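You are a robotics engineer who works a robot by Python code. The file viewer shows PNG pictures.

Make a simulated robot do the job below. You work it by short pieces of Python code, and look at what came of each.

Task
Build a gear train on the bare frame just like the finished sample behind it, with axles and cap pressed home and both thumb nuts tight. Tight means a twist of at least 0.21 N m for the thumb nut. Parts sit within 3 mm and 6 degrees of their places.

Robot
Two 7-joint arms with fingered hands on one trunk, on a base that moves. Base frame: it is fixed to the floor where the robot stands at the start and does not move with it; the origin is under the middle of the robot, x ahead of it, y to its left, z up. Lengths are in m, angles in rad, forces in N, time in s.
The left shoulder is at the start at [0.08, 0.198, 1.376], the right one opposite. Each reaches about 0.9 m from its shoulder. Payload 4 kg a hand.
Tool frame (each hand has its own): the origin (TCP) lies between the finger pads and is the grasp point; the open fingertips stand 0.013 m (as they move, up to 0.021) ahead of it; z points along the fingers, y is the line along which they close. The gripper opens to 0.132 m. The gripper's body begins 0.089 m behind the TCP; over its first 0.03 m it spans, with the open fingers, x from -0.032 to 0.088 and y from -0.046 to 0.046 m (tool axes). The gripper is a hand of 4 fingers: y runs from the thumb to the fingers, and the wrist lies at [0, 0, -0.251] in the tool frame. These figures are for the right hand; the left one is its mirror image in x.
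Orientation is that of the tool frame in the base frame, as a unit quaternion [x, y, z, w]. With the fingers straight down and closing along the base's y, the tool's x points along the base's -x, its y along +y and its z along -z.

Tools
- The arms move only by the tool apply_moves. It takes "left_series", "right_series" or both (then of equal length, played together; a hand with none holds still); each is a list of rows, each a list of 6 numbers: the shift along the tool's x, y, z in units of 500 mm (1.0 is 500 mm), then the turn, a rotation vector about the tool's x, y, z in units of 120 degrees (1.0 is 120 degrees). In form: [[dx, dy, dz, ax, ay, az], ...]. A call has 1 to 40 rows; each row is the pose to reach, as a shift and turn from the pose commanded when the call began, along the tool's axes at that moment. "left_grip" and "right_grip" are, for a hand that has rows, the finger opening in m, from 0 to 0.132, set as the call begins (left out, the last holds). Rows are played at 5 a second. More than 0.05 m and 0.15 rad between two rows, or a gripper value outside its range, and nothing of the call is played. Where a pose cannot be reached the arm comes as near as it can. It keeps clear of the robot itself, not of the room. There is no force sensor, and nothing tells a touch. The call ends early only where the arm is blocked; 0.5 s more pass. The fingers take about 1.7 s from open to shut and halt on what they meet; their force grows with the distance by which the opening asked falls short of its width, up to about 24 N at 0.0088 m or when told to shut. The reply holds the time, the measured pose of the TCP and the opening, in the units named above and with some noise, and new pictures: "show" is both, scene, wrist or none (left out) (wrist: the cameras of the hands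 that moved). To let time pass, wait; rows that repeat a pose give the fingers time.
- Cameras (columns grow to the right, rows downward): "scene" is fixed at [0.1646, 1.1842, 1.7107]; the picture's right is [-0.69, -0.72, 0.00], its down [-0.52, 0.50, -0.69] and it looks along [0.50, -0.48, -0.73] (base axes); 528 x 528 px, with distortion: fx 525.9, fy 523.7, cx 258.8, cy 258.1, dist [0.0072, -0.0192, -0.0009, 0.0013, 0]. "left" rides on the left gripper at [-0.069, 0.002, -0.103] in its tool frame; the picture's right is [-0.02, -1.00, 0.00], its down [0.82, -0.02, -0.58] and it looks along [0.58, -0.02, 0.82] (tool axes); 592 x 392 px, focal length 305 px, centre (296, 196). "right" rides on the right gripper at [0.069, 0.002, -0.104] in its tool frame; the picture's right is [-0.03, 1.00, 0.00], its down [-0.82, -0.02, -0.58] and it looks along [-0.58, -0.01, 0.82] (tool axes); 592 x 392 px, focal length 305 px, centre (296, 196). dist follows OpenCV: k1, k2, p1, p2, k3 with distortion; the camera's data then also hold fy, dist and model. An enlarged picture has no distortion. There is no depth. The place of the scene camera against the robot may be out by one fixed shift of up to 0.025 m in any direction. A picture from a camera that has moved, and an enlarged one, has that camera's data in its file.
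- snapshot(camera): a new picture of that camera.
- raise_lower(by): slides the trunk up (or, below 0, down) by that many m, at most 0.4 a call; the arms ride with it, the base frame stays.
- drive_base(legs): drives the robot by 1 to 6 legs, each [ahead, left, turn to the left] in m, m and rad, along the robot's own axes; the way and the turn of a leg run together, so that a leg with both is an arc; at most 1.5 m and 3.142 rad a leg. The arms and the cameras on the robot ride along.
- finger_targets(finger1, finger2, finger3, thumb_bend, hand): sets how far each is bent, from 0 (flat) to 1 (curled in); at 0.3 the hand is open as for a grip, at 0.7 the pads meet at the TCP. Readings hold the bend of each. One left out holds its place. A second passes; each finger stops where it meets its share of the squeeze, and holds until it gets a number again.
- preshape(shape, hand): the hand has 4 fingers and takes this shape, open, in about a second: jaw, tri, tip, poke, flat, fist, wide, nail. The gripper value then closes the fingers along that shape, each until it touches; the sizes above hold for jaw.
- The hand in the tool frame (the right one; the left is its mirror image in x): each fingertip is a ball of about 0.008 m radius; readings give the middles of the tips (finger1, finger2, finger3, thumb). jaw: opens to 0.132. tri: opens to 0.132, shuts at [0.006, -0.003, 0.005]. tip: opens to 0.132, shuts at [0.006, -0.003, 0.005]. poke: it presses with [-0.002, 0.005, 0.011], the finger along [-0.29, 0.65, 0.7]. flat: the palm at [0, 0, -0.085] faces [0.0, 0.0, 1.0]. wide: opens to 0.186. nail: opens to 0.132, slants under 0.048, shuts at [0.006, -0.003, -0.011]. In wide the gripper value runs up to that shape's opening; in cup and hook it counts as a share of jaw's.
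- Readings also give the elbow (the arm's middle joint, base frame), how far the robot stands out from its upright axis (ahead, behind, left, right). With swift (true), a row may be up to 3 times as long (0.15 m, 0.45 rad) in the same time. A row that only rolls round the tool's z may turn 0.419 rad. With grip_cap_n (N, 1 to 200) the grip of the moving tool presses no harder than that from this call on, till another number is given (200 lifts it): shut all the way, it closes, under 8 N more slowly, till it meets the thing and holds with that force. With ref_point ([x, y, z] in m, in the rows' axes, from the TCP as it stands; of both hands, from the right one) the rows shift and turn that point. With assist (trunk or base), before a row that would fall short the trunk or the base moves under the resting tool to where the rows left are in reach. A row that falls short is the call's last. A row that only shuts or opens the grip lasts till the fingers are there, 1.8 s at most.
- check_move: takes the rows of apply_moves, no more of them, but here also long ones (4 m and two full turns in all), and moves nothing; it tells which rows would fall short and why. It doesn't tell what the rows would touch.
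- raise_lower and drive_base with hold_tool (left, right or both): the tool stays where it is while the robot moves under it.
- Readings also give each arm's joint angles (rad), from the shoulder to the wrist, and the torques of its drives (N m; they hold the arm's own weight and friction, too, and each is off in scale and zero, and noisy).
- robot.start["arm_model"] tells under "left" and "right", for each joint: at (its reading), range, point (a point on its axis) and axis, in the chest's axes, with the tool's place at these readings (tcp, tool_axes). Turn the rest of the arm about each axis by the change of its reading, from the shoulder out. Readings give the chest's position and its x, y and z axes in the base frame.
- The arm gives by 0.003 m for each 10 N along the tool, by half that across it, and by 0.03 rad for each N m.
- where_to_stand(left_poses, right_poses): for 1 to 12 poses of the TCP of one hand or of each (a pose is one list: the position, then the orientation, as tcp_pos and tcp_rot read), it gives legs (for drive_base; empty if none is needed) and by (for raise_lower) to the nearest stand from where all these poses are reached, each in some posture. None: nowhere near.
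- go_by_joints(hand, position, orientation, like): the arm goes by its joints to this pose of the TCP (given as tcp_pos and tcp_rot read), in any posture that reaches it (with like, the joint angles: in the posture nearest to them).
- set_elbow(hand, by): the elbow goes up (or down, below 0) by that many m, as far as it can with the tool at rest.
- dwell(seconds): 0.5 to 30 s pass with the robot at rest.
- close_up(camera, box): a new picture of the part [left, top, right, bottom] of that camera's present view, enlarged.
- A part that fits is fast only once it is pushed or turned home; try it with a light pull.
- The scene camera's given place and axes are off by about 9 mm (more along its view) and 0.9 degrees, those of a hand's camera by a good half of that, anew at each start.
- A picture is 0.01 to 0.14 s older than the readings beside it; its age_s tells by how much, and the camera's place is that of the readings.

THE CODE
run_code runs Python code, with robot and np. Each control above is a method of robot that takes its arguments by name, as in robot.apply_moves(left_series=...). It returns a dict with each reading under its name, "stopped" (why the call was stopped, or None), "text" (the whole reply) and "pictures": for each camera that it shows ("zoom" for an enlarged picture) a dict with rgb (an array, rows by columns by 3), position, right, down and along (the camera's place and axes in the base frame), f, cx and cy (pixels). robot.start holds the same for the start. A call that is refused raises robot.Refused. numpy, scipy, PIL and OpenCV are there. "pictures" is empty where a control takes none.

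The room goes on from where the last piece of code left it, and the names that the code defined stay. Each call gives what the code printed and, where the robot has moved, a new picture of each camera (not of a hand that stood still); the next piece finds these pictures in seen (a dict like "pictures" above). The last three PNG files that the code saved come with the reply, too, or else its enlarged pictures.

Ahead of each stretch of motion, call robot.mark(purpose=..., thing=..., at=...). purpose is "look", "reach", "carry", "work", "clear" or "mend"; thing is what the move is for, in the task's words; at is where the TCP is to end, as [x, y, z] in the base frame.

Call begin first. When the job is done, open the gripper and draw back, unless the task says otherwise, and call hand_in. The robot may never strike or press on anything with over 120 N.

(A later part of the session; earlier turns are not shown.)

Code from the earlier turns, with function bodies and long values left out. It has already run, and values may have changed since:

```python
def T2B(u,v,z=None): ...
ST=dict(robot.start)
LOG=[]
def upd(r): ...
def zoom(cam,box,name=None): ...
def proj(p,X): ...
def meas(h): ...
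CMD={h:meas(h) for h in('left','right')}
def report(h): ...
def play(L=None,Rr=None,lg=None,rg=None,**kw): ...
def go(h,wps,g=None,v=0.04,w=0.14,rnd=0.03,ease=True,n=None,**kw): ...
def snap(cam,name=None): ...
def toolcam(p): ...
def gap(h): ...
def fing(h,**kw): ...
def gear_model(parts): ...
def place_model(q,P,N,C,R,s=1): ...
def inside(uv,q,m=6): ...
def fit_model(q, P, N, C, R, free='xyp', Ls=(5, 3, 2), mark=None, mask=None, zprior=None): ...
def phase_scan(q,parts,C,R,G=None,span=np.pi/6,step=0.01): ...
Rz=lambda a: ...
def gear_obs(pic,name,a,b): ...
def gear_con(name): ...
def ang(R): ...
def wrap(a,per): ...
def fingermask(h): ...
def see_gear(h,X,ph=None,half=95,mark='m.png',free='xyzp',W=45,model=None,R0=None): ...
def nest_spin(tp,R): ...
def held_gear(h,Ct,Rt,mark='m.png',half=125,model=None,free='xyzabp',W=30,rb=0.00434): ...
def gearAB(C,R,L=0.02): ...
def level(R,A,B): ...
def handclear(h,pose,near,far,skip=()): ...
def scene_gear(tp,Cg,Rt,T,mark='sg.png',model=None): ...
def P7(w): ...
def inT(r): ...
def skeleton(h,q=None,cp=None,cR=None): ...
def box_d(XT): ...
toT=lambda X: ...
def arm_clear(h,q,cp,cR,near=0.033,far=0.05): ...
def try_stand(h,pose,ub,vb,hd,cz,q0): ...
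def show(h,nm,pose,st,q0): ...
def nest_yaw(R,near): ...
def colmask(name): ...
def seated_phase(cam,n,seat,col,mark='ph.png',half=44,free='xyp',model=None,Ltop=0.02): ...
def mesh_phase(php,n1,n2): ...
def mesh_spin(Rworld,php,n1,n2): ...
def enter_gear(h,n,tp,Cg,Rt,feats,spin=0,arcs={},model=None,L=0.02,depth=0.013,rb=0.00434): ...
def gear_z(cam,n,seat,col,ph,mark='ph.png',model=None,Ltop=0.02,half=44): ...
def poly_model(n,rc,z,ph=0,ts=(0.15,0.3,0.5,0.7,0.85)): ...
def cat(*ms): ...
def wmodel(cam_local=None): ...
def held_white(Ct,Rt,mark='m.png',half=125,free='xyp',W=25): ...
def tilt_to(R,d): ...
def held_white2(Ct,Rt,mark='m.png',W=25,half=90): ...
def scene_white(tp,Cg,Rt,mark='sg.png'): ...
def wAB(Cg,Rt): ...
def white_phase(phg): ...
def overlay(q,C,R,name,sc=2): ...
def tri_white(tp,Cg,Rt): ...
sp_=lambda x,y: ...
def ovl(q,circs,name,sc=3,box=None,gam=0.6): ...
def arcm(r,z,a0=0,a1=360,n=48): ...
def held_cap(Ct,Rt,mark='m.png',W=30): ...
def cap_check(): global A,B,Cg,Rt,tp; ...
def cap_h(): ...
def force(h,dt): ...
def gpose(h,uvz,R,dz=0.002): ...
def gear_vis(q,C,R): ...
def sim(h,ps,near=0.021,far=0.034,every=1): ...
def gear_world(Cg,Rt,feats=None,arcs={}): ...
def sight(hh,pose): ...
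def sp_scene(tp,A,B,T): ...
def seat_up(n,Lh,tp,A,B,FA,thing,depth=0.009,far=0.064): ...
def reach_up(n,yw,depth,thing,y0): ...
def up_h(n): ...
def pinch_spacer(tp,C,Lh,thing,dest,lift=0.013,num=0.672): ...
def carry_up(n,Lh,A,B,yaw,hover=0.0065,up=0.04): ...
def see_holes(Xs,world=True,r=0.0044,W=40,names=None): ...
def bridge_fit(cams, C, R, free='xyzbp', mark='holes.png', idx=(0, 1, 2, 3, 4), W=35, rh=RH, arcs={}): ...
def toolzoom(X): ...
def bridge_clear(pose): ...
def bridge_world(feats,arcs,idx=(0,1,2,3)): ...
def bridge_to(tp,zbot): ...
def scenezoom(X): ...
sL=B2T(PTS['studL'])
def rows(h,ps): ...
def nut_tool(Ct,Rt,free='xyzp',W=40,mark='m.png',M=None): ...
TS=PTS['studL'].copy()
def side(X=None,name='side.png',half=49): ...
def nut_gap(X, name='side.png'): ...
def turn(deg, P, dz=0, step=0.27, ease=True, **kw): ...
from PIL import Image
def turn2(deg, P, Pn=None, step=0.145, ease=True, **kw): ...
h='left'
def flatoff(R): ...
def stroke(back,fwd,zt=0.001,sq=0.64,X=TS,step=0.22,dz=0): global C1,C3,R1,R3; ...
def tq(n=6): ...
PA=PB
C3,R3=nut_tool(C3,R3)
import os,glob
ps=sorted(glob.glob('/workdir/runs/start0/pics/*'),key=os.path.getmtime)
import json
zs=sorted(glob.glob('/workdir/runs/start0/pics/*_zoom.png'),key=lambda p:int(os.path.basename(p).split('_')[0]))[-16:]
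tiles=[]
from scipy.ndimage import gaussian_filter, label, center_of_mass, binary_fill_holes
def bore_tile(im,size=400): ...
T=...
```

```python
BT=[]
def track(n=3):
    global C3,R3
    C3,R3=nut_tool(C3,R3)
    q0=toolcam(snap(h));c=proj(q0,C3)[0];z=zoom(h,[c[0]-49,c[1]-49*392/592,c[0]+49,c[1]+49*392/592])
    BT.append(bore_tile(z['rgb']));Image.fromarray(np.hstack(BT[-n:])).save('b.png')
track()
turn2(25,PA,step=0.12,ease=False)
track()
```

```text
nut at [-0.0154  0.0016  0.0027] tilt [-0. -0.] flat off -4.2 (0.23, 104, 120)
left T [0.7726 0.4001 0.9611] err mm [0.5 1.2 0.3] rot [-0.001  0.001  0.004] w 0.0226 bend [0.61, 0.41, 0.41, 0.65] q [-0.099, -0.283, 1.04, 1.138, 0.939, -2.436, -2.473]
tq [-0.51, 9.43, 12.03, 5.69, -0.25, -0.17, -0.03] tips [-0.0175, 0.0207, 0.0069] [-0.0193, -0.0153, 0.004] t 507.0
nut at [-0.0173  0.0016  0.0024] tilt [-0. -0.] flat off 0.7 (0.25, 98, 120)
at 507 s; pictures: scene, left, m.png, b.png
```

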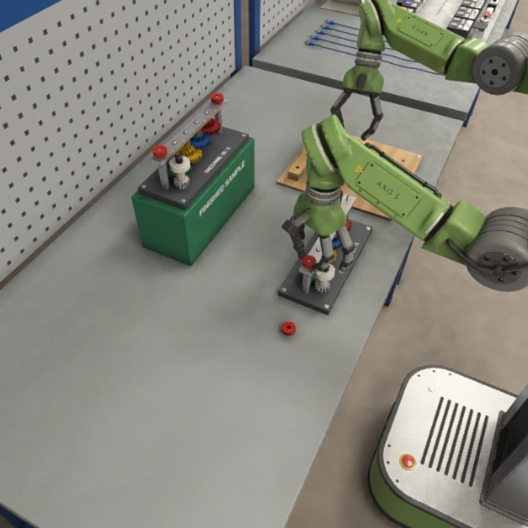

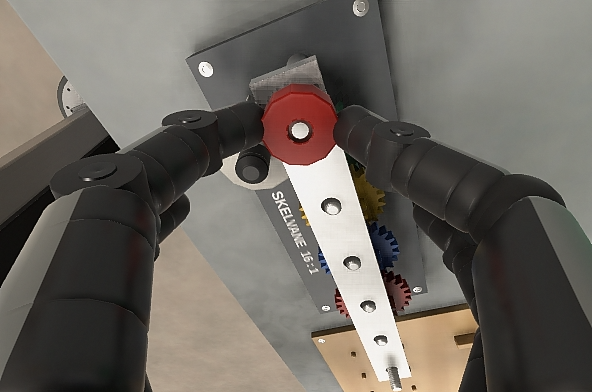

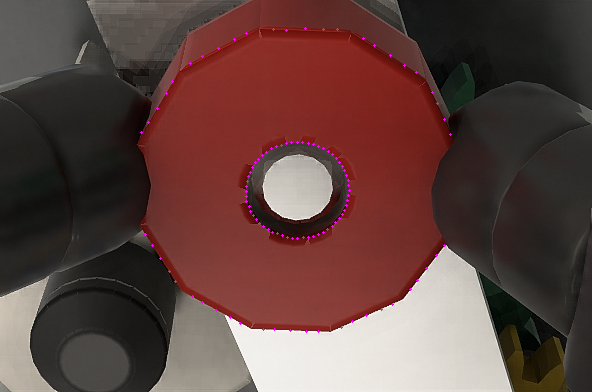

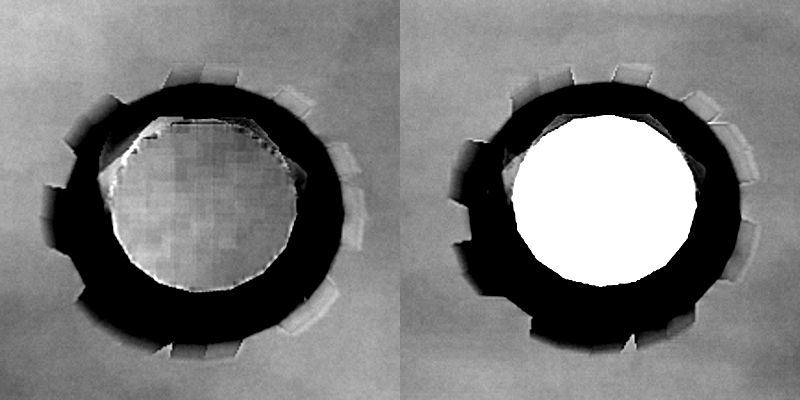

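```python
import collections
print(collections.Counter((l.get('left_shape'),l.get('right_shape')) for l in LOG))
seen_=set()
for l in LOG:
    for hh in('left','right'):
        s=l.get(hh+'_shape')
        if s not in(None,'fingers','jaw'):
            k=(hh,s,round(l[hh+'_grip_width'],3))
            if k not in seen_:seen_.add(k);print(l['time'],k,l[hh+'_fingertips'])
for l in LOG[-32:]:
    print(l['time'],l['left_joint angles'][-1],l['left_joint torques'],l['left_grip_width'])
print(LOG[-1]['text'])
```

```text
Counter({('jaw', 'fingers'): 145, ('fingers', 'fingers'): 85, ('jaw', 'tip'): 47, ('jaw', 'jaw'): 1})
4.1 ('right', 'tip', 0.132) [[0.0177, 0.0735, 0.0054], [-0.0174, 0.0743, 0.0052], [-0.0169, -0.074, 0.0048], [0.0183, -0.0738, 0.0057]]
7.2 ('right', 'tip', 0.029) [[0.0177, 0.0229, 0.0049], [-0.0181, 0.0234, 0.0056], [-0.017, -0.0229, 0.0047], [0.0173, -0.0236, 0.0055]]
8.8 ('right', 'tip', 0.022) [[0.0182, 0.0193, 0.0049], [-0.0179, 0.0193, 0.0047], [-0.0187, -0.0191, 0.0046], [0.0179, -0.0192, 0.0048]]
10.6 ('right', 'tip', 0.001) [[0.0186, 0.0098, 0.0049], [-0.0178, 0.0056, 0.0051], [-0.0181, -0.0051, 0.0055], [0.0175, -0.0084, 0.0058]]
14.2 ('right', 'tip', 0.0) [[0.0186, 0.0098, 0.0049], [-0.0183, 0.0047, 0.0043], [-0.0182, -0.0064, 0.0044], [0.0175, -0.0084, 0.0058]]
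19.9 ('right', 'tip', 0.018) [[0.0181, 0.0169, 0.0055], [-0.0181, 0.0167, 0.0047], [-0.0179, -0.0177, 0.0051], [0.0187, -0.0167, 0.0047]]
29.0 ('right', 'tip', 0.02) [[0.0178, 0.0173, 0.0053], [-0.0184, 0.0177, 0.0049], [-0.0176, -0.0184, 0.0054], [0.0192, -0.0189, 0.0051]]
47.6 ('right', 'tip', 0.002) [[0.0176, 0.0087, 0.0052], [-0.0182, 0.0045, 0.004], [-0.0186, -0.0056, 0.0049], [0.0189, -0.0102, 0.0041]]
54.3 ('right', 'tip', 0.024) [[0.0179, 0.0203, 0.0052], [-0.0181, 0.0203, 0.0039], [-0.0185, -0.0201, 0.0059], [0.0192, -0.0197, 0.0057]]
76.4 ('right', 'tip', 0.015) [[0.0182, 0.0145, 0.0045], [-0.0178, 0.0144, 0.0048], [-0.0184, -0.0155, 0.0043], [0.0197, -0.0162, 0.0062]]
79.4 ('right', 'tip', 0.004) [[0.0184, 0.0091, 0.0048], [-0.0178, 0.0063, 0.0044], [-0.0181, -0.0046, 0.0038], [0.0192, -0.009, 0.0042]]
88.9 ('right', 'tip', 0.013) [[0.0177, 0.0145, 0.0046], [-0.0185, 0.0138, 0.0062], [-0.0177, -0.0142, 0.0042], [0.0187, -0.0145, 0.0056]]
93.7 ('right', 'tip', 0.028) [[0.0181, 0.0222, 0.0047], [-0.0181, 0.0224, 0.0049], [-0.0176, -0.0217, 0.0051], [0.0187, -0.0207, 0.0048]]
432.3 1.927 [-0.55, 11.61, 12.3, 6.24, -0.11, 0.18, -0.04] 0.0409
433.6 1.592 [-0.49, 11.55, 12.19, 5.8, -0.2, 0.2, -0.13] 0.0411
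434.5 1.592 [-0.08, 11.42, 11.88, 6.0, -0.07, 0.18, -0.05] 0.0291
435.6 1.593 [-0.66, 11.05, 11.38, 5.36, -0.09, 0.22, -0.05] 0.0225
436.7 1.614 [-0.63, 11.71, 12.62, 6.08, -0.03, 0.07, -0.01] 0.0224
439.7 2.443 [0.06, 7.48, 12.76, 6.49, -0.07, 0.27, -0.11] 0.0224
441.8 2.417 [0.12, 8.13, 13.05, 6.07, -0.62, -0.11, -0.01] 0.0227
443.1 2.41 [-0.05, 8.25, 12.51, 6.4, -0.67, -0.04, 0.02] 0.0231
444.4 2.409 [-0.04, 6.08, 11.11, 5.39, -0.25, -0.03, -0.06] 0.024
448.9 -0.117 [-2.14, 10.28, 12.9, 5.77, 0.87, 0.64, 0.0] 0.0227
453.4 -2.489 [-0.29, 10.21, 11.72, 5.93, -0.17, 0.35, -0.13] 0.0239
454.3 -2.489 [-0.53, 10.02, 10.51, 5.74, -0.25, 0.25, -0.11] 0.0415
458.7 2.604 [0.09, 7.68, 12.51, 6.08, -0.03, 0.21, -0.11] 0.041
460.0 2.597 [-0.91, 8.12, 12.26, 5.73, 0.23, 0.51, -0.1] 0.0227
466.1 -2.466 [-1.34, 8.89, 10.83, 5.98, 0.17, 0.4, -0.13] 0.0226
467.0 -2.463 [-0.14, 9.21, 11.32, 5.89, -0.16, 0.13, -0.05] 0.0417
471.3 2.92 [-0.58, 8.44, 12.24, 5.97, -0.24, 0.25, -0.08] 0.0408
472.5 2.916 [-0.85, 7.36, 12.39, 5.92, 0.07, 0.31, -0.08] 0.0227
478.5 -2.536 [-0.75, 8.85, 10.89, 5.31, -0.09, 0.12, -0.13] 0.0233
479.7 -2.532 [-0.4, 9.14, 11.43, 5.61, -0.16, 0.16, -0.04] 0.0414
483.7 2.691 [-0.36, 7.8, 13.31, 6.52, -0.1, 0.08, -0.12] 0.041
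484.9 2.688 [-0.76, 8.96, 13.33, 6.1, 0.1, 0.74, -0.07] 0.0225
491.0 -2.738 [-1.07, 8.43, 10.61, 5.39, 0.08, 0.26, -0.08] 0.0245
491.9 -2.735 [-0.68, 9.68, 11.0, 5.73, -0.21, 0.19, -0.1] 0.0417
496.0 2.238 [0.0, 7.9, 12.48, 6.07, -0.09, 0.27, -0.07] 0.0414
497.2 2.234 [-0.2, 7.5, 11.84, 5.5, -0.91, -0.25, 0.01] 0.0237
499.7 0.344 [-0.56, 10.63, 13.88, 7.04, 0.34, 0.9, -0.05] 0.0229
501.5 -0.384 [-1.35, 9.83, 13.04, 6.41, 0.78, 0.94, -0.04] 0.0222
503.1 -1.098 [-3.09, 9.6, 12.15, 5.82, 1.09, 0.71, -0.06] 0.022
504.1 -1.417 [-1.28, 10.21, 12.34, 6.04, 0.67, 0.36, -0.06] 0.022
505.9 -2.075 [-0.72, 9.64, 12.35, 6.4, -0.13, 0.17, -0.18] 0.0238
507.0 -2.473 [-0.51, 9.43, 12.03, 5.69, -0.25, -0.17, -0.03] 0.0226
time: 507.0
left_tcp_pos: [0.5981, 0.6319, 0.9611]
left_tcp_rot: [-0.697, 0.717, 0.0, -0.001]
left_grip_width: 0.0226
left_shape: fingers
left_bend: [0.61, 0.41, 0.41, 0.65]
left_fingertips: [[-0.0175, 0.0207, 0.0069], [0.0181, 0.0562, 0.0044], [0.0179, -0.0548, 0.0048], [-0.0193, -0.0153, 0.004]]
left_joint angles: [-0.099, -0.283, 1.04, 1.138, 0.939, -2.436, -2.473]
left_joint torques: [-0.51, 9.43, 12.03, 5.69, -0.25, -0.17, -0.03]
left_elbow: [0.3056, 0.5593, 1.1489]
right_tcp_pos: [0.8043, 0.2764, 0.9767]
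right_tcp_rot: [0.841, -0.495, -0.188, -0.112]
right_grip_width: 0.0445
right_shape: fingers
right_bend: [0.57, 0.57, 0.57, 0.57]
right_fingertips: [[0.0179, 0.0301, 0.0053], [-0.0186, 0.03, 0.0062], [-0.0176, -0.0298, 0.0049], [0.0182, -0.0293, 0.0046]]
right_joint angles: [0.305, 0.199, 0.965, 0.51, 2.665, 2.361, -1.274]
right_joint torques: [-0.04, 17.3, 17.1, 6.04, 0.3, 0.31, 0.03]
right_elbow: [0.544, 0.1696, 1.2108]
left joints allow a turn about the tool's z of: [0.873, -5.76]
trunk travel left (down, up): [-0.818, 0.022]
robot x, y, heading: [0.2027, 0.3228, 0.338]
stands out: [0.628, 0.275, 0.275, 0.406]
chest position: [0.207, 0.3234, 1.4082]
chest axes: [[0.9422, 0.3349, -0.0025], [-0.3349, 0.9422, 0.0004], [0.0025, 0.0005, 1.0]]
at 507 s; pictures: none, as the robot has not moved
```

```python
fing(h,finger1=0.65,thumb_bend=0.665);print(ST['left_joint torques'])
track()
PA=np.array([C3[0],C3[1],0])
for i in range(2):
    turn2(6,PA,step=0.12,ease=False)
    track()
```

```text
left tips [[-0.0176, 0.0201, 0.0057], [0.0181, 0.0562, 0.0044], [0.0179, -0.0548, 0.0048], [-0.019, -0.0185, 0.0052]] [0.62, 0.41, 0.41, 0.64] 508.3
[-0.53, 9.28, 12.11, 5.79, -0.24, 0.17, -0.09]
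nut at [-0.0174  0.0008  0.002 ] tilt [-0. -0.] flat off 0.2 (0.26, 100, 120)
left T [0.772  0.3993 0.9613] err mm [ 1.5 -0.2  0.5] rot [0.006 0.002 0.003] w 0.0226 bend [0.62, 0.41, 0.41, 0.66] q [-0.101, -0.284, 1.023, 1.166, 0.937, -2.445, -2.573]
tq [0.11, 8.83, 11.95, 5.62, -0.12, 0.06, -0.16] tips [-0.0179, 0.021, 0.006] [-0.0182, -0.0174, 0.0058] t 509.0
nut at [-0.0174  0.0018  0.0022] tilt [-0. -0.] flat off -5.7 (0.23, 100, 120)
left T [0.77   0.4012 0.9618] err mm [1.1 0.8 1. ] rot [0.005 0.004 0.004] w 0.0216 bend [0.62, 0.41, 0.41, 0.65] q [-0.101, -0.283, 1.012, 1.18, 0.949, -2.463, -2.667]
tq [-0.33, 9.84, 12.09, 6.16, -0.04, 0.05, -0.21] tips [-0.0182, 0.0197, 0.0062] [-0.017, -0.0167, 0.0049] t 509.7
nut at [-0.017   0.0012  0.0021] tilt [-0. -0.] flat off -11.5 (0.25, 101, 120)
at 510 s; pictures: scene, left, m.png, b.png
```

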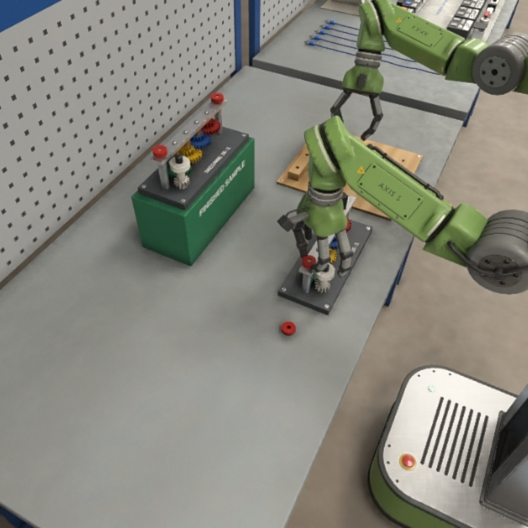

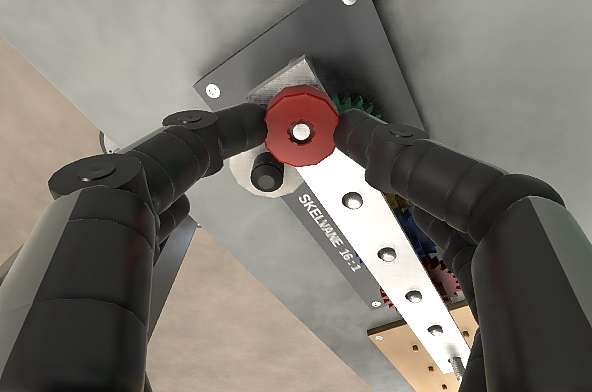

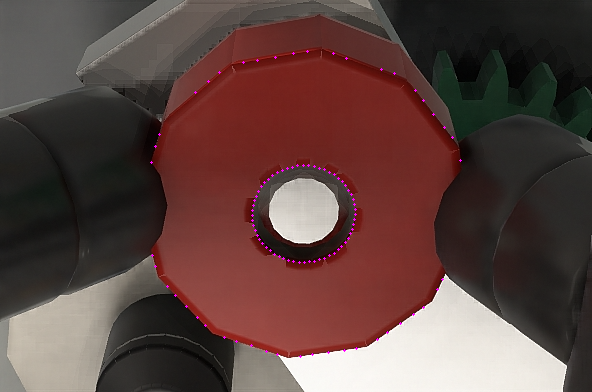

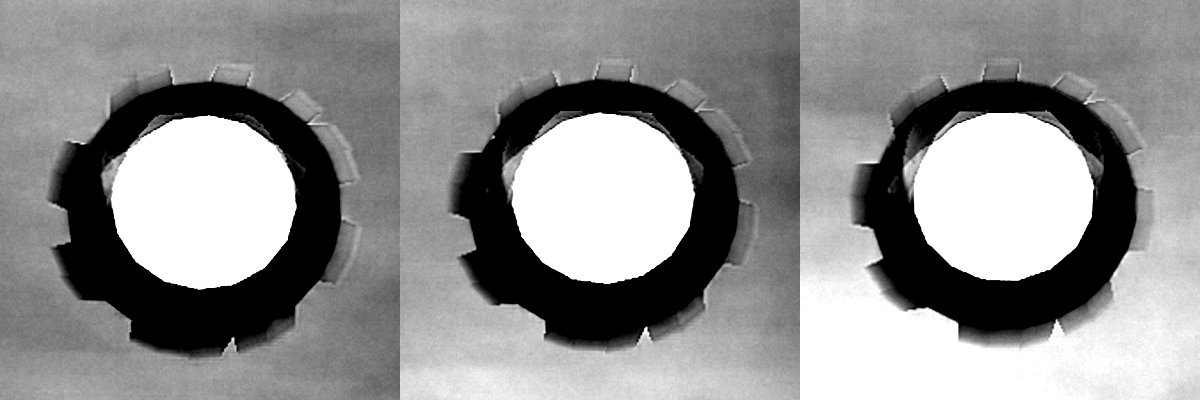

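```python
for i in range(2):
    turn2(6,PA,step=0.12,ease=False)
    track()
```

```text
left T [0.7671 0.4025 0.9609] err mm [-0.2  1.1  0.1] rot [-0.003  0.     0.006] w 0.0218 bend [0.62, 0.41, 0.41, 0.65] q [-0.094, -0.283, 1.0, 1.199, 0.965, -2.471, -2.766]
tq [-0.53, 9.64, 12.18, 6.56, -0.22, 0.03, -0.23] tips [-0.0182, 0.0197, 0.0062] [-0.017, -0.0167, 0.0049] t 510.2
nut at [-0.0168  0.0013  0.0023] tilt [-0. -0.] flat off -14.5 (0.23, 104, 120)
left T [0.7657 0.4027 0.9612] err mm [-0.2  0.1  0.4] rot [0.001 0.003 0.002] w 0.0229 bend [0.62, 0.41, 0.41, 0.66] q [-0.094, -0.281, 0.986, 1.218, 0.972, -2.487, -2.864]
tq [0.2, 9.81, 12.05, 6.23, -0.44, 0.04, -0.05] tips [-0.018, 0.0213, 0.006] [-0.0194, -0.0171, 0.0062] t 510.9
nut at [-0.0171  0.0009  0.0028] tilt [-0. -0.] flat off 13.0 (0.23, 106, 120)
at 511 s; pictures: scene, left, m.png, b.png
```

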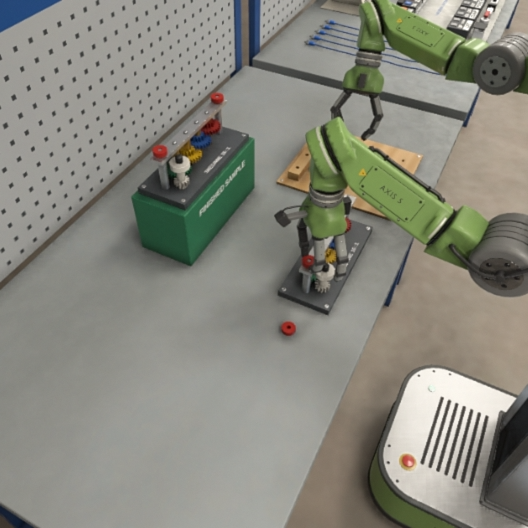

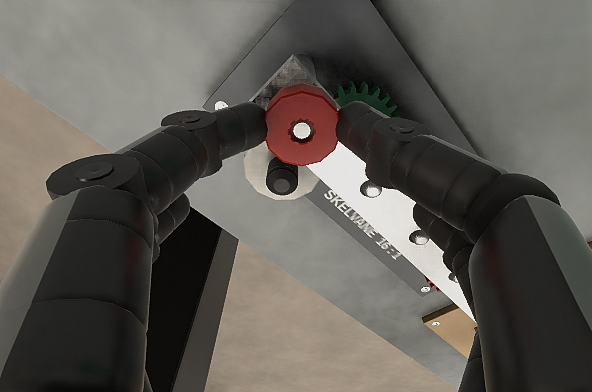

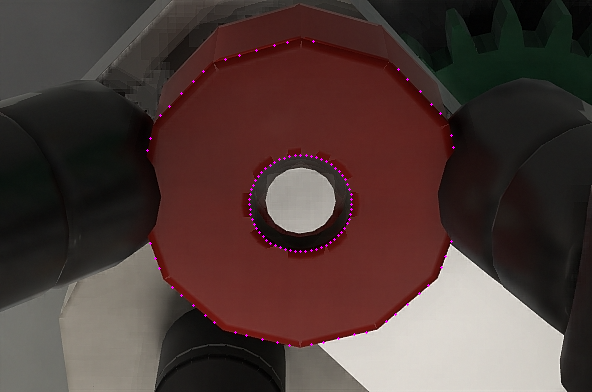

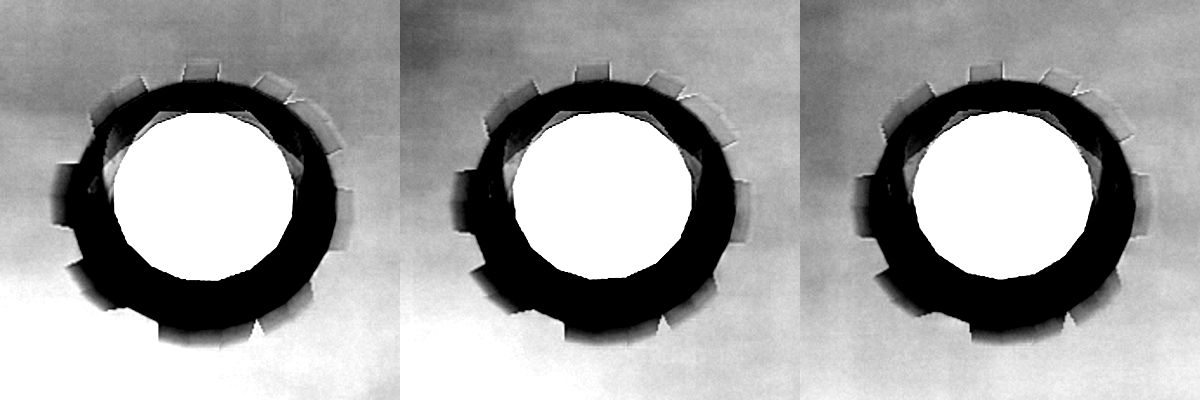

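```python
robot.mark(purpose='work',thing='thumb nut',at=[float(TS[0]),float(TS[1]),0.961])
fing(h,finger1=0.58,thumb_bend=0.58)
C1,R1=nut_tool(C3,R3)
def wind(deg,P,Pn,lift,step=0.3,**kw):
    # like turn2, but the hand first rises by lift and stays up
    P=np.array(P,float);Pn=np.array(Pn,float);a=np.radians(deg);n=int(np.ceil(abs(a)/step))+2;wt=np.ones(n);wt[0]=0.15;wt[1]=0.6;wt[-1]=0.45
    f=np.cumsum(wt)/wt.sum();up=np.minimum(1,np.arange(1,n+1)/2)*lift
    rw=[list(map(float,np.r_[(Rz(a*x)@((P-Pn)*x)+[0,0,-u])/0.5,0,0,a*x/np.radians(120)])) for x,u in zip(f,up)]
    r=upd(robot.apply_moves(left_series=rw,ref_point=[float(x) for x in P],swift=True,**kw))
    p,R=CMD['left'];R2=R@Rz(a);CMD['left']=(p+R@(P+[0,0,-lift])-R2@Pn,R2)
    if r['stopped']: print('STOPPED',r['stopped']);CMD['left']=meas('left')
    report('left');print('tq',ST['left_joint torques'],'t',ST['time']);return r
a=flatoff(R1);a=a-150 if a>0 else a-120
print(a)
wind(a,[C1[0],C1[1],0],[0,0,0],0.005)
C1,R1=nut_tool(np.array([0,0,C1[2]+0.005]),R1)
```

```text
left tips [[-0.0184, 0.0302, 0.0053], [0.0181, 0.0562, 0.0044], [0.0179, -0.0548, 0.0048], [-0.0196, -0.0299, 0.0052]] [0.57, 0.41, 0.41, 0.57] 511.9
nut at [-0.0166  0.0013  0.003 ] tilt [-0. -0.] flat off 12.7 (0.24, 115, 120)
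-137.2760356121612
left T [0.7775 0.4164 0.9665] err mm [0.8 1.2 0.7] rot [0.006 0.001 0.   ] w 0.0451 bend [0.57, 0.41, 0.41, 0.57] q [-0.063, -0.408, 1.388, 0.803, 0.787, -2.227, -0.682]
tq [-0.49, 8.7, 12.28, 5.88, -0.24, 0.13, -0.08] t 514.2
nut at [ 0.0012 -0.0017  0.0079] tilt [-0. -0.] flat off -0.4 (0.23, 112, 120)
at 514 s; pictures: scene, left, m.png
```

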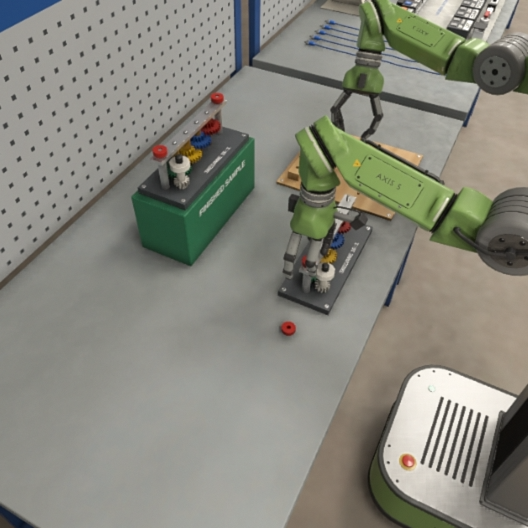

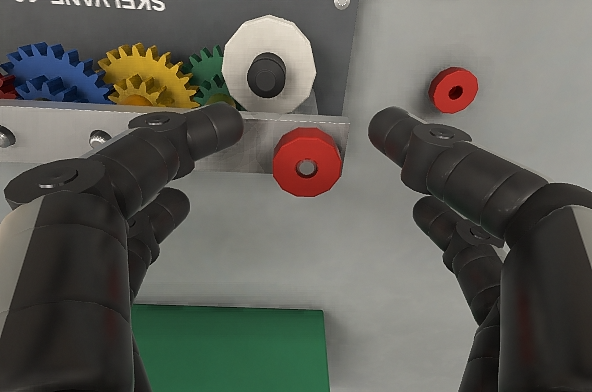

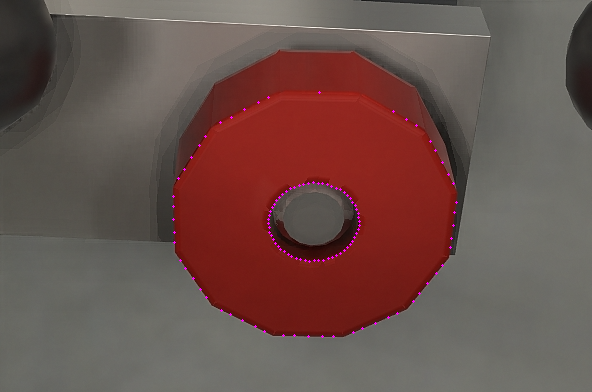

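```python
p,R=CMD[h];tgt=(p+R@np.array([C1[0],C1[1],C1[2]-0.0022]),R)
go(h,[tgt],g=0.034,n=4)
print(ST['left_fingertips'],ST['left_shape'])
C1,R1=nut_tool(np.array([0,0,0.0022]),R1)
assert abs(C1[0])<0.0013 and abs(C1[1])<0.0015
play(L=[CMD[h]],lg=0.0)
print(ST['left_fingertips'],ST['left_joint torques'])
C3,R3=C1,R1;BT=[];track()
side(TS)
```

```text
left T [0.7781 0.4182 0.9611] err mm [0.3 1.2 0.9] rot [ 0.006  0.003 -0.004] w 0.0347 bend [0.62, 0.58, 0.58, 0.6] q [-0.058, -0.401, 1.367, 0.805, 0.777, -2.21, -0.703]
[[-0.0179, 0.0217, 0.005], [0.0182, 0.0297, 0.0053], [0.0174, -0.028, 0.0045], [-0.0185, -0.0232, 0.0048]] jaw
nut at [ 0.0003 -0.      0.002 ] tilt [-0. -0.] flat off -0.6 (0.25, 112, 120)
left T [0.7765 0.4167 0.9592] err mm [-1.3 -0.2 -1. ] rot [ 0.005  0.005 -0.004] w 0.0005 bend [0.72, 0.71, 0.72, 0.72] q [-0.058, -0.401, 1.367, 0.803, 0.777, -2.21, -0.703]
[[-0.0175, 0.0043, 0.003], [0.018, 0.0058, 0.0043], [0.0178, -0.003, 0.0041], [-0.0195, -0.0048, 0.0039]] [0.08, 11.4, 15.93, 7.86, -0.65, 0.1, -0.04]
nut at [ 0.001  -0.0003  0.0011] tilt [-0. -0.] flat off -0.5 (0.25, 81, 120)
at 518 s; pictures: scene, left, m.png, b.png, side.png
```

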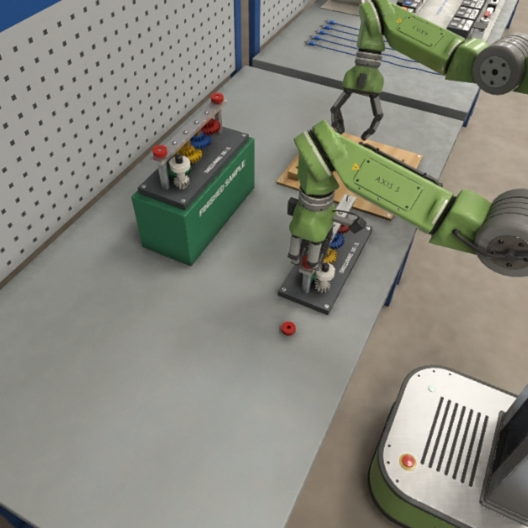

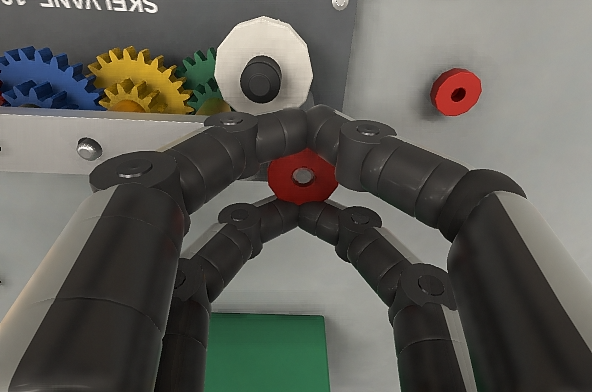

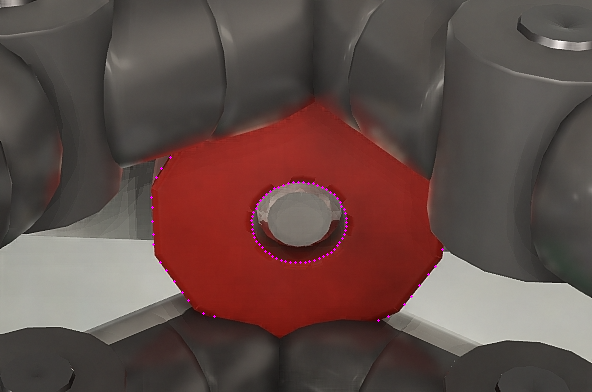

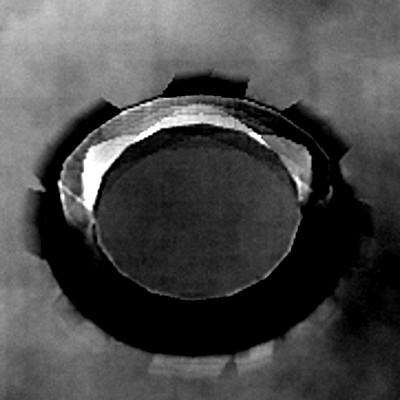

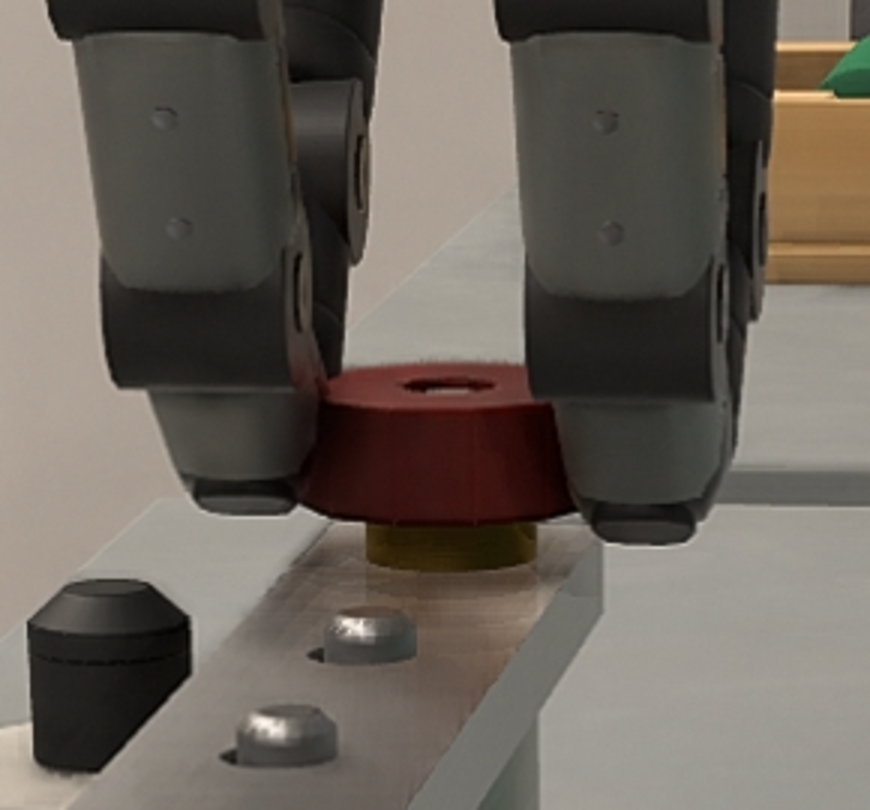

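```python
Z=np.zeros(3)
turn2(25,Z,step=0.15,ease=False);track()
turn2(15,Z,step=0.15,ease=False);track()
```

```text
left T [0.7775 0.4179 0.9604] err mm [-0.4  0.9  0.2] rot [0.006 0.002 0.001] w 0.0 bend [0.71, 0.73, 0.72, 0.74] q [-0.058, -0.382, 1.312, 0.864, 0.799, -2.244, -1.114]
tq [-0.13, 11.24, 14.1, 6.81, -0.49, 0.3, -0.13] tips [-0.0179, 0.0078, 0.0035] [-0.0204, 0.0014, 0.0012] t 519.0
nut at [0.0006 0.0001 0.0023] tilt [-0. -0.] flat off 5.7 (0.23, 79, 120)
left T [0.7784 0.4162 0.9628] err mm [ 0.5 -0.8  2.6] rot [0.007 0.003 0.007] w 0.0 bend [0.7, 0.73, 0.71, 0.75] q [-0.059, -0.365, 1.281, 0.892, 0.817, -2.272, -1.349]
tq [0.28, 10.73, 13.11, 6.51, -0.94, 0.1, -0.22] tips [-0.0176, 0.0075, 0.0047] [-0.0186, 0.0033, -0.0001] t 519.9
nut at [ 0.0001 -0.0004  0.0038] tilt [-0. -0.] flat off -8.9 (0.18, 65, 120)
Traceback (most recent call last):
  File "code298", line 3, in <module>
    turn2(15,Z,step=0.15,ease=False);track()
                                     ~~~~~^^
  File "code292", line 6, in track
    BT.append(bore_tile(z['rgb']));Image.fromarray(np.hstack(BT[-n:])).save('b.png')
              ~~~~~~~~~^^^^^^^^^^
  File "code291", line 5, in bore_tile
    lab,n=label(hole);hole=lab==(np.argmax(np.bincount(lab.ravel())[1:])+1);cy,cx=center_of_mass(hole);r=np.sqrt(hole.sum()/np.pi)*1.6
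                                 ~~~~~~~~~^^^^^^^^^^^^^^^^^^^^^^^^^^^^^^
ValueError: attempt to get argmax of an empty sequence
at 520 s; pictures: scene, left, b.png, m.png
```

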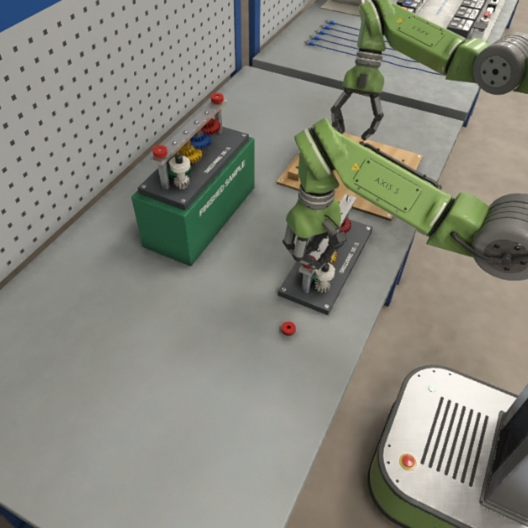

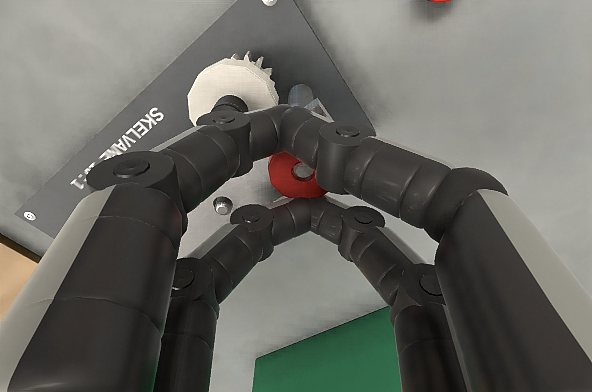

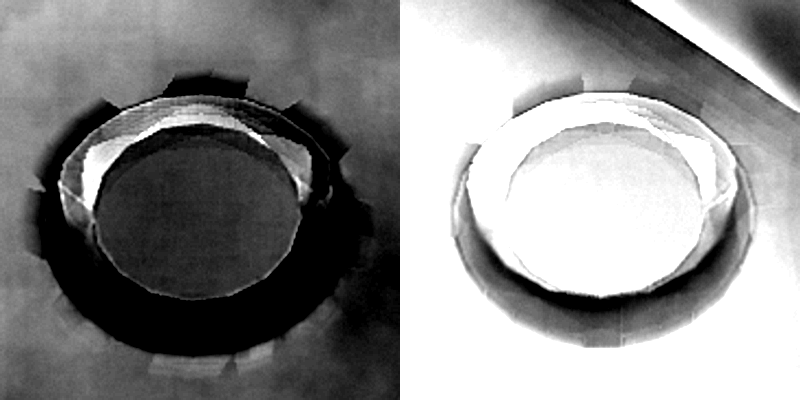

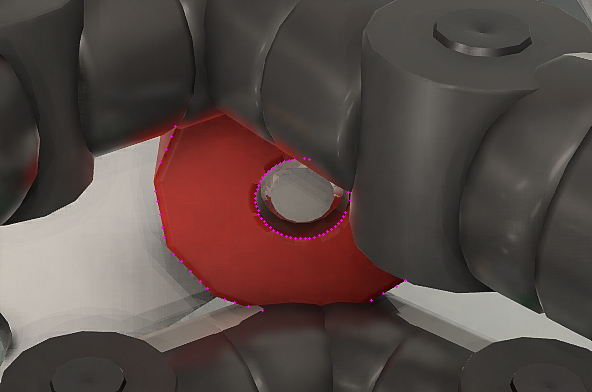

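```python
robot.mark(purpose='mend',thing='thumb nut',at=[float(TS[0]),float(TS[1]),0.959])
fing(h,finger1=0.615,finger2=0.615,finger3=0.615,thumb_bend=0.615)
C1,R1=nut_tool(np.array([0,0,0.003]),R3);print(ST['left_joint torques'])
a=flatoff(R1)-30
turn2(a,[C1[0],C1[1],C1[2]],[0,0,0.0003],step=0.2,swift=True)
C1,R1=nut_tool(np.array([0,0,0.0005]),R1)
side(TS)
```

```text
left tips [[-0.0184, 0.0233, 0.0055], [0.0184, 0.0232, 0.0046], [0.0173, -0.0235, 0.0054], [-0.0184, -0.0232, 0.0048]] [0.61, 0.61, 0.61, 0.61] 521.8
nut at [ 0.0009 -0.0001  0.0025] tilt [-0. -0.] flat off -9.4 (0.24, 105, 120)
[-0.6, 9.06, 12.23, 6.44, -0.25, 0.2, -0.1]
left T [0.7787 0.4168 0.9586] err mm [0.1 0.3 0.6] rot [ 0.001  0.004 -0.003] w 0.0312 bend [0.61, 0.61, 0.61, 0.61] q [-0.058, -0.401, 1.377, 0.784, 0.773, -2.199, -0.721]
tq [-0.12, 8.99, 12.29, 5.98, -0.12, 0.1, -0.11] tips [-0.0184, 0.0233, 0.0055] [-0.0184, -0.0232, 0.0048] t 523.4
nut at [ 0.0004 -0.0005 -0.    ] tilt [-0. -0.] flat off -0.6 (0.21, 114, 120)
at 523 s; pictures: scene, left, m.png, side.png
```

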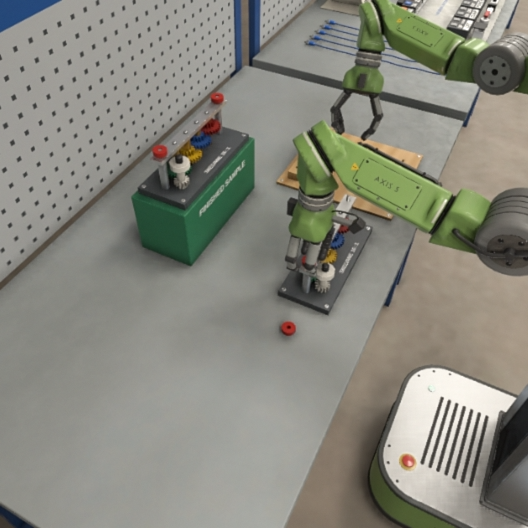

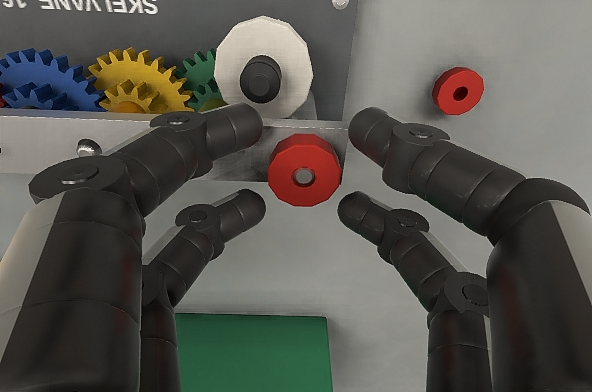

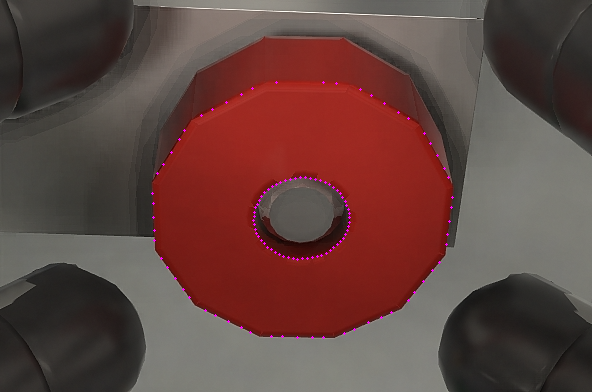

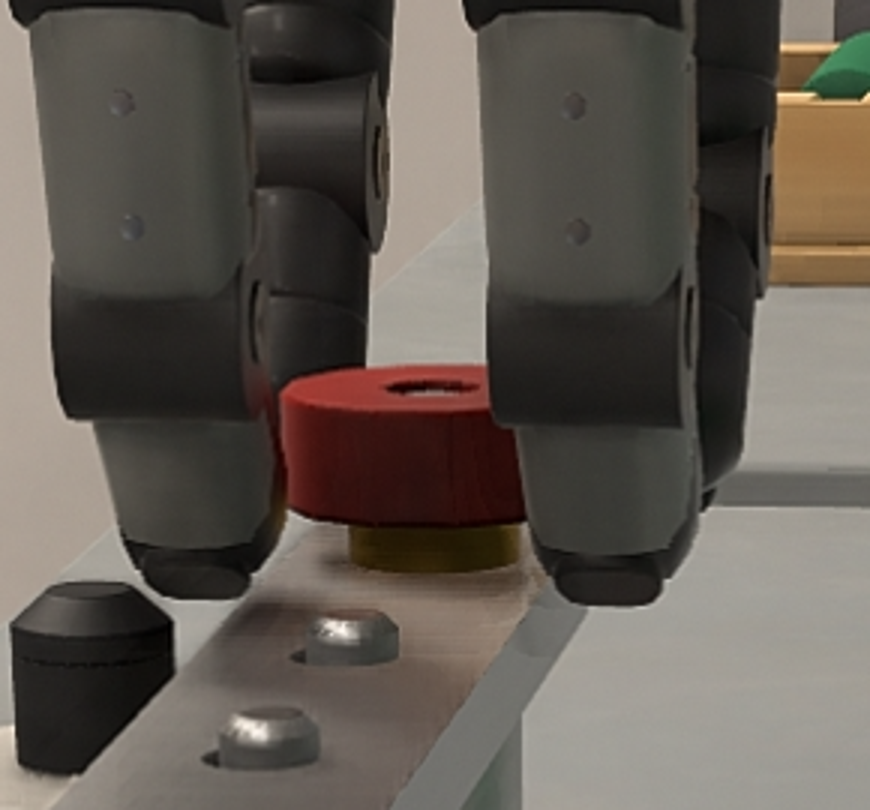

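```python
robot.mark(purpose='work',thing='thumb nut',at=[float(TS[0]),float(TS[1]),0.959])
fing(h,finger1=0.71,finger2=0.71,finger3=0.71,thumb_bend=0.71);print(ST['left_joint torques'])
C3,R3=nut_tool(C1,R1)
for i in range(2):
    turn2(12,[C1[0],C1[1],0],step=0.11,ease=False);print(ST['left_fingertips'])
    C3,R3=nut_tool(C3,R3)
side(TS)
```

```text
left tips [[-0.0183, 0.0073, 0.0057], [0.0179, 0.0074, 0.0045], [0.0178, -0.0056, 0.0053], [-0.0193, -0.0058, 0.0051]] [0.71, 0.7, 0.71, 0.7] 524.6
[-0.33, 10.57, 13.51, 6.65, -0.32, 0.41, 0.02]
nut at [ 0.001  -0.0005  0.0001] tilt [-0. -0.] flat off -0.7 (0.24, 97, 120)
left T [0.7782 0.4167 0.9582] err mm [-0.3  0.2  0.2] rot [ 0.008  0.003 -0.001] w 0.0 bend [0.7, 0.71, 0.71, 0.71] q [-0.061, -0.394, 1.349, 0.813, 0.778, -2.213, -0.918]
tq [-0.88, 11.05, 14.11, 6.55, 0.13, 0.61, -0.09] tips [-0.0178, 0.0076, 0.004] [-0.0186, -0.0045, 0.0043] t 525.5
[[-0.0178, 0.0076, 0.004], [0.0177, 0.0059, 0.0042], [0.0174, -0.007, 0.0039], [-0.0186, -0.0045, 0.0043]]
nut at [ 0.001  -0.0004 -0.0002] tilt [-0. -0.] flat off -12.6 (0.25, 97, 120)
left T [0.7784 0.4167 0.9591] err mm [0.  0.  1.1] rot [0.002 0.006 0.002] w 0.0 bend [0.7, 0.71, 0.7, 0.7] q [-0.056, -0.384, 1.326, 0.84, 0.796, -2.234, -1.115]
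tq [-0.13, 10.85, 13.47, 6.25, -0.22, 0.34, -0.06] tips [-0.0187, 0.0078, 0.0046] [-0.0189, -0.006, 0.0051] t 526.4
[[-0.0187, 0.0078, 0.0046], [0.0177, 0.0059, 0.0042], [0.0181, -0.0086, 0.0042], [-0.0189, -0.006, 0.0051]]
nut at [ 0.0008 -0.0005  0.0006] tilt [-0. -0.] flat off 6.0 (0.24, 94, 120)
at 526 s; pictures: scene, left, m.png, side.png
```

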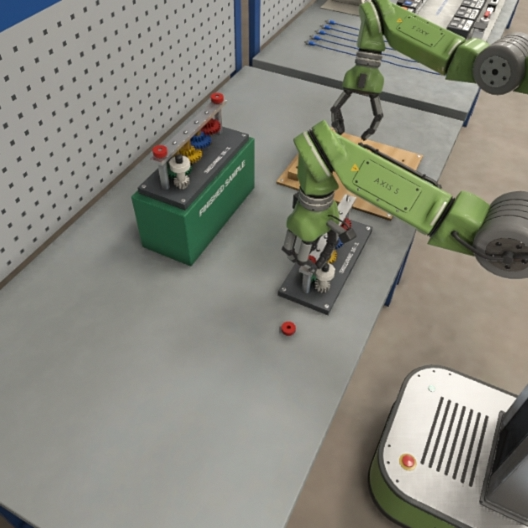

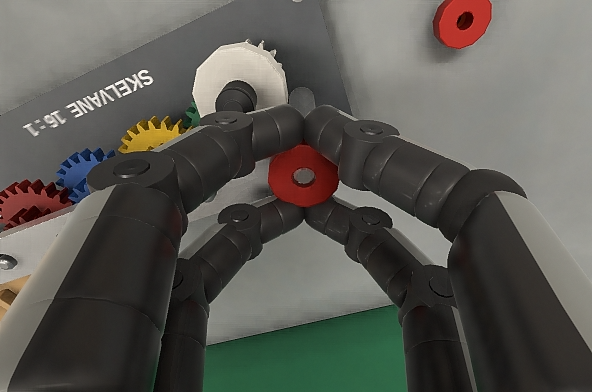

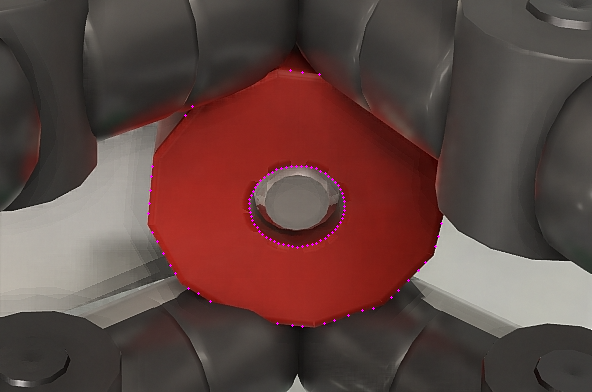

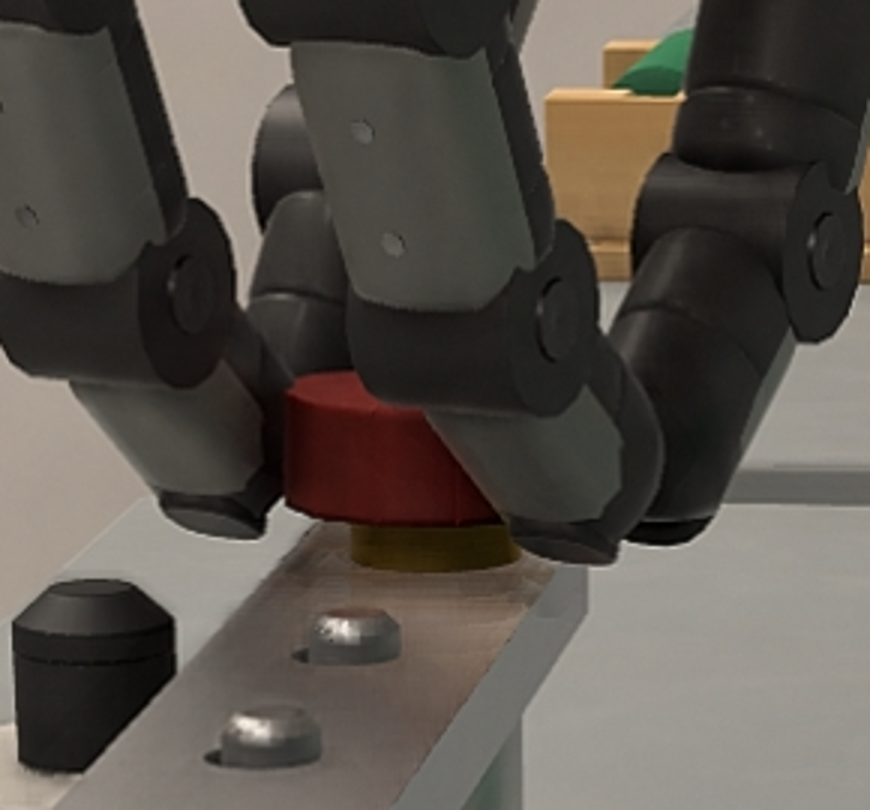

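```python
robot.mark(purpose='mend',thing='thumb nut',at=[float(x) for x in T2B(sL[0],sL[1]+0.018,0.961)])
fing(h,finger1=0.58,finger2=0.615,finger3=0.615,thumb_bend=0.58)
C1,R1=nut_tool(C3,R3)
a=flatoff(R1)-120;print(a)
wind(a,[C1[0],C1[1],0],[-0.0175,0.0003,0],0.005)
C1,R1=nut_tool(np.array([-0.0175,0,C1[2]+0.005]),R1)
p,R=CMD[h];go(h,[(p+R@(C1-np.array([-0.0175,0.0003,0.002])),R)],n=2)
C1,R1=nut_tool(np.array([-0.0175,0,0.002]),R1);T0=np.array(ST['left_joint torques']);print(T0)
assert abs(C1[0]+0.0175)<0.0012 and abs(C1[1])<0.0015
fing(h,finger1=0.65,thumb_bend=0.65);print(ST['left_joint torques'])
C3,R3=nut_tool(C1,R1)
side(TS)
```

```text
left tips [[-0.0184, 0.0297, 0.0046], [0.0178, 0.0218, 0.0053], [0.0176, -0.0229, 0.0052], [-0.0192, -0.0291, 0.0051]] [0.57, 0.61, 0.61, 0.57] 528.0
nut at [ 0.0002 -0.0001  0.0001] tilt [-0. -0.] flat off 5.9 (0.24, 104, 120)
-114.11509756890034
left T [0.7774 0.4353 0.9642] err mm [-0.4  1.1  1.2] rot [-0.001  0.006  0.004] w 0.0432 bend [0.57, 0.61, 0.61, 0.57] q [-0.014, -0.466, 1.614, 0.52, 0.689, -2.056, 0.733]
tq [-0.39, 9.39, 12.73, 5.55, -0.12, 0.1, -0.09] t 530.2
nut at [-0.0164 -0.0019  0.0048] tilt [-0. -0.] flat off -0.1 (0.26, 113, 120)
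left T [0.7747 0.4354 0.961 ] err mm [-0.9  0.3  0.9] rot [ 0.001  0.004 -0.002] w 0.0432 bend [0.57, 0.61, 0.61, 0.57] q [-0.01, -0.48, 1.613, 0.529, 0.686, -2.049, 0.721]
nut at [-0.0179  0.0009  0.0019] tilt [-0. -0.] flat off -0.3 (0.25, 116, 120)
[-0.32  8.28 13.15  6.41 -0.17  0.22 -0.06]
left tips [[-0.0184, 0.0198, 0.0066], [0.0178, 0.0218, 0.0053], [0.0176, -0.0229, 0.0052], [-0.0179, -0.0171, 0.0047]] [0.63, 0.61, 0.61, 0.64] 532.2
[-0.19, 8.28, 12.98, 6.07, -0.29, 0.0, -0.13]
nut at [-0.0177  0.0004  0.0017] tilt [-0. -0.] flat off -0.2 (0.26, 106, 120)
at 532 s; pictures: scene, left, m.png, side.png
```

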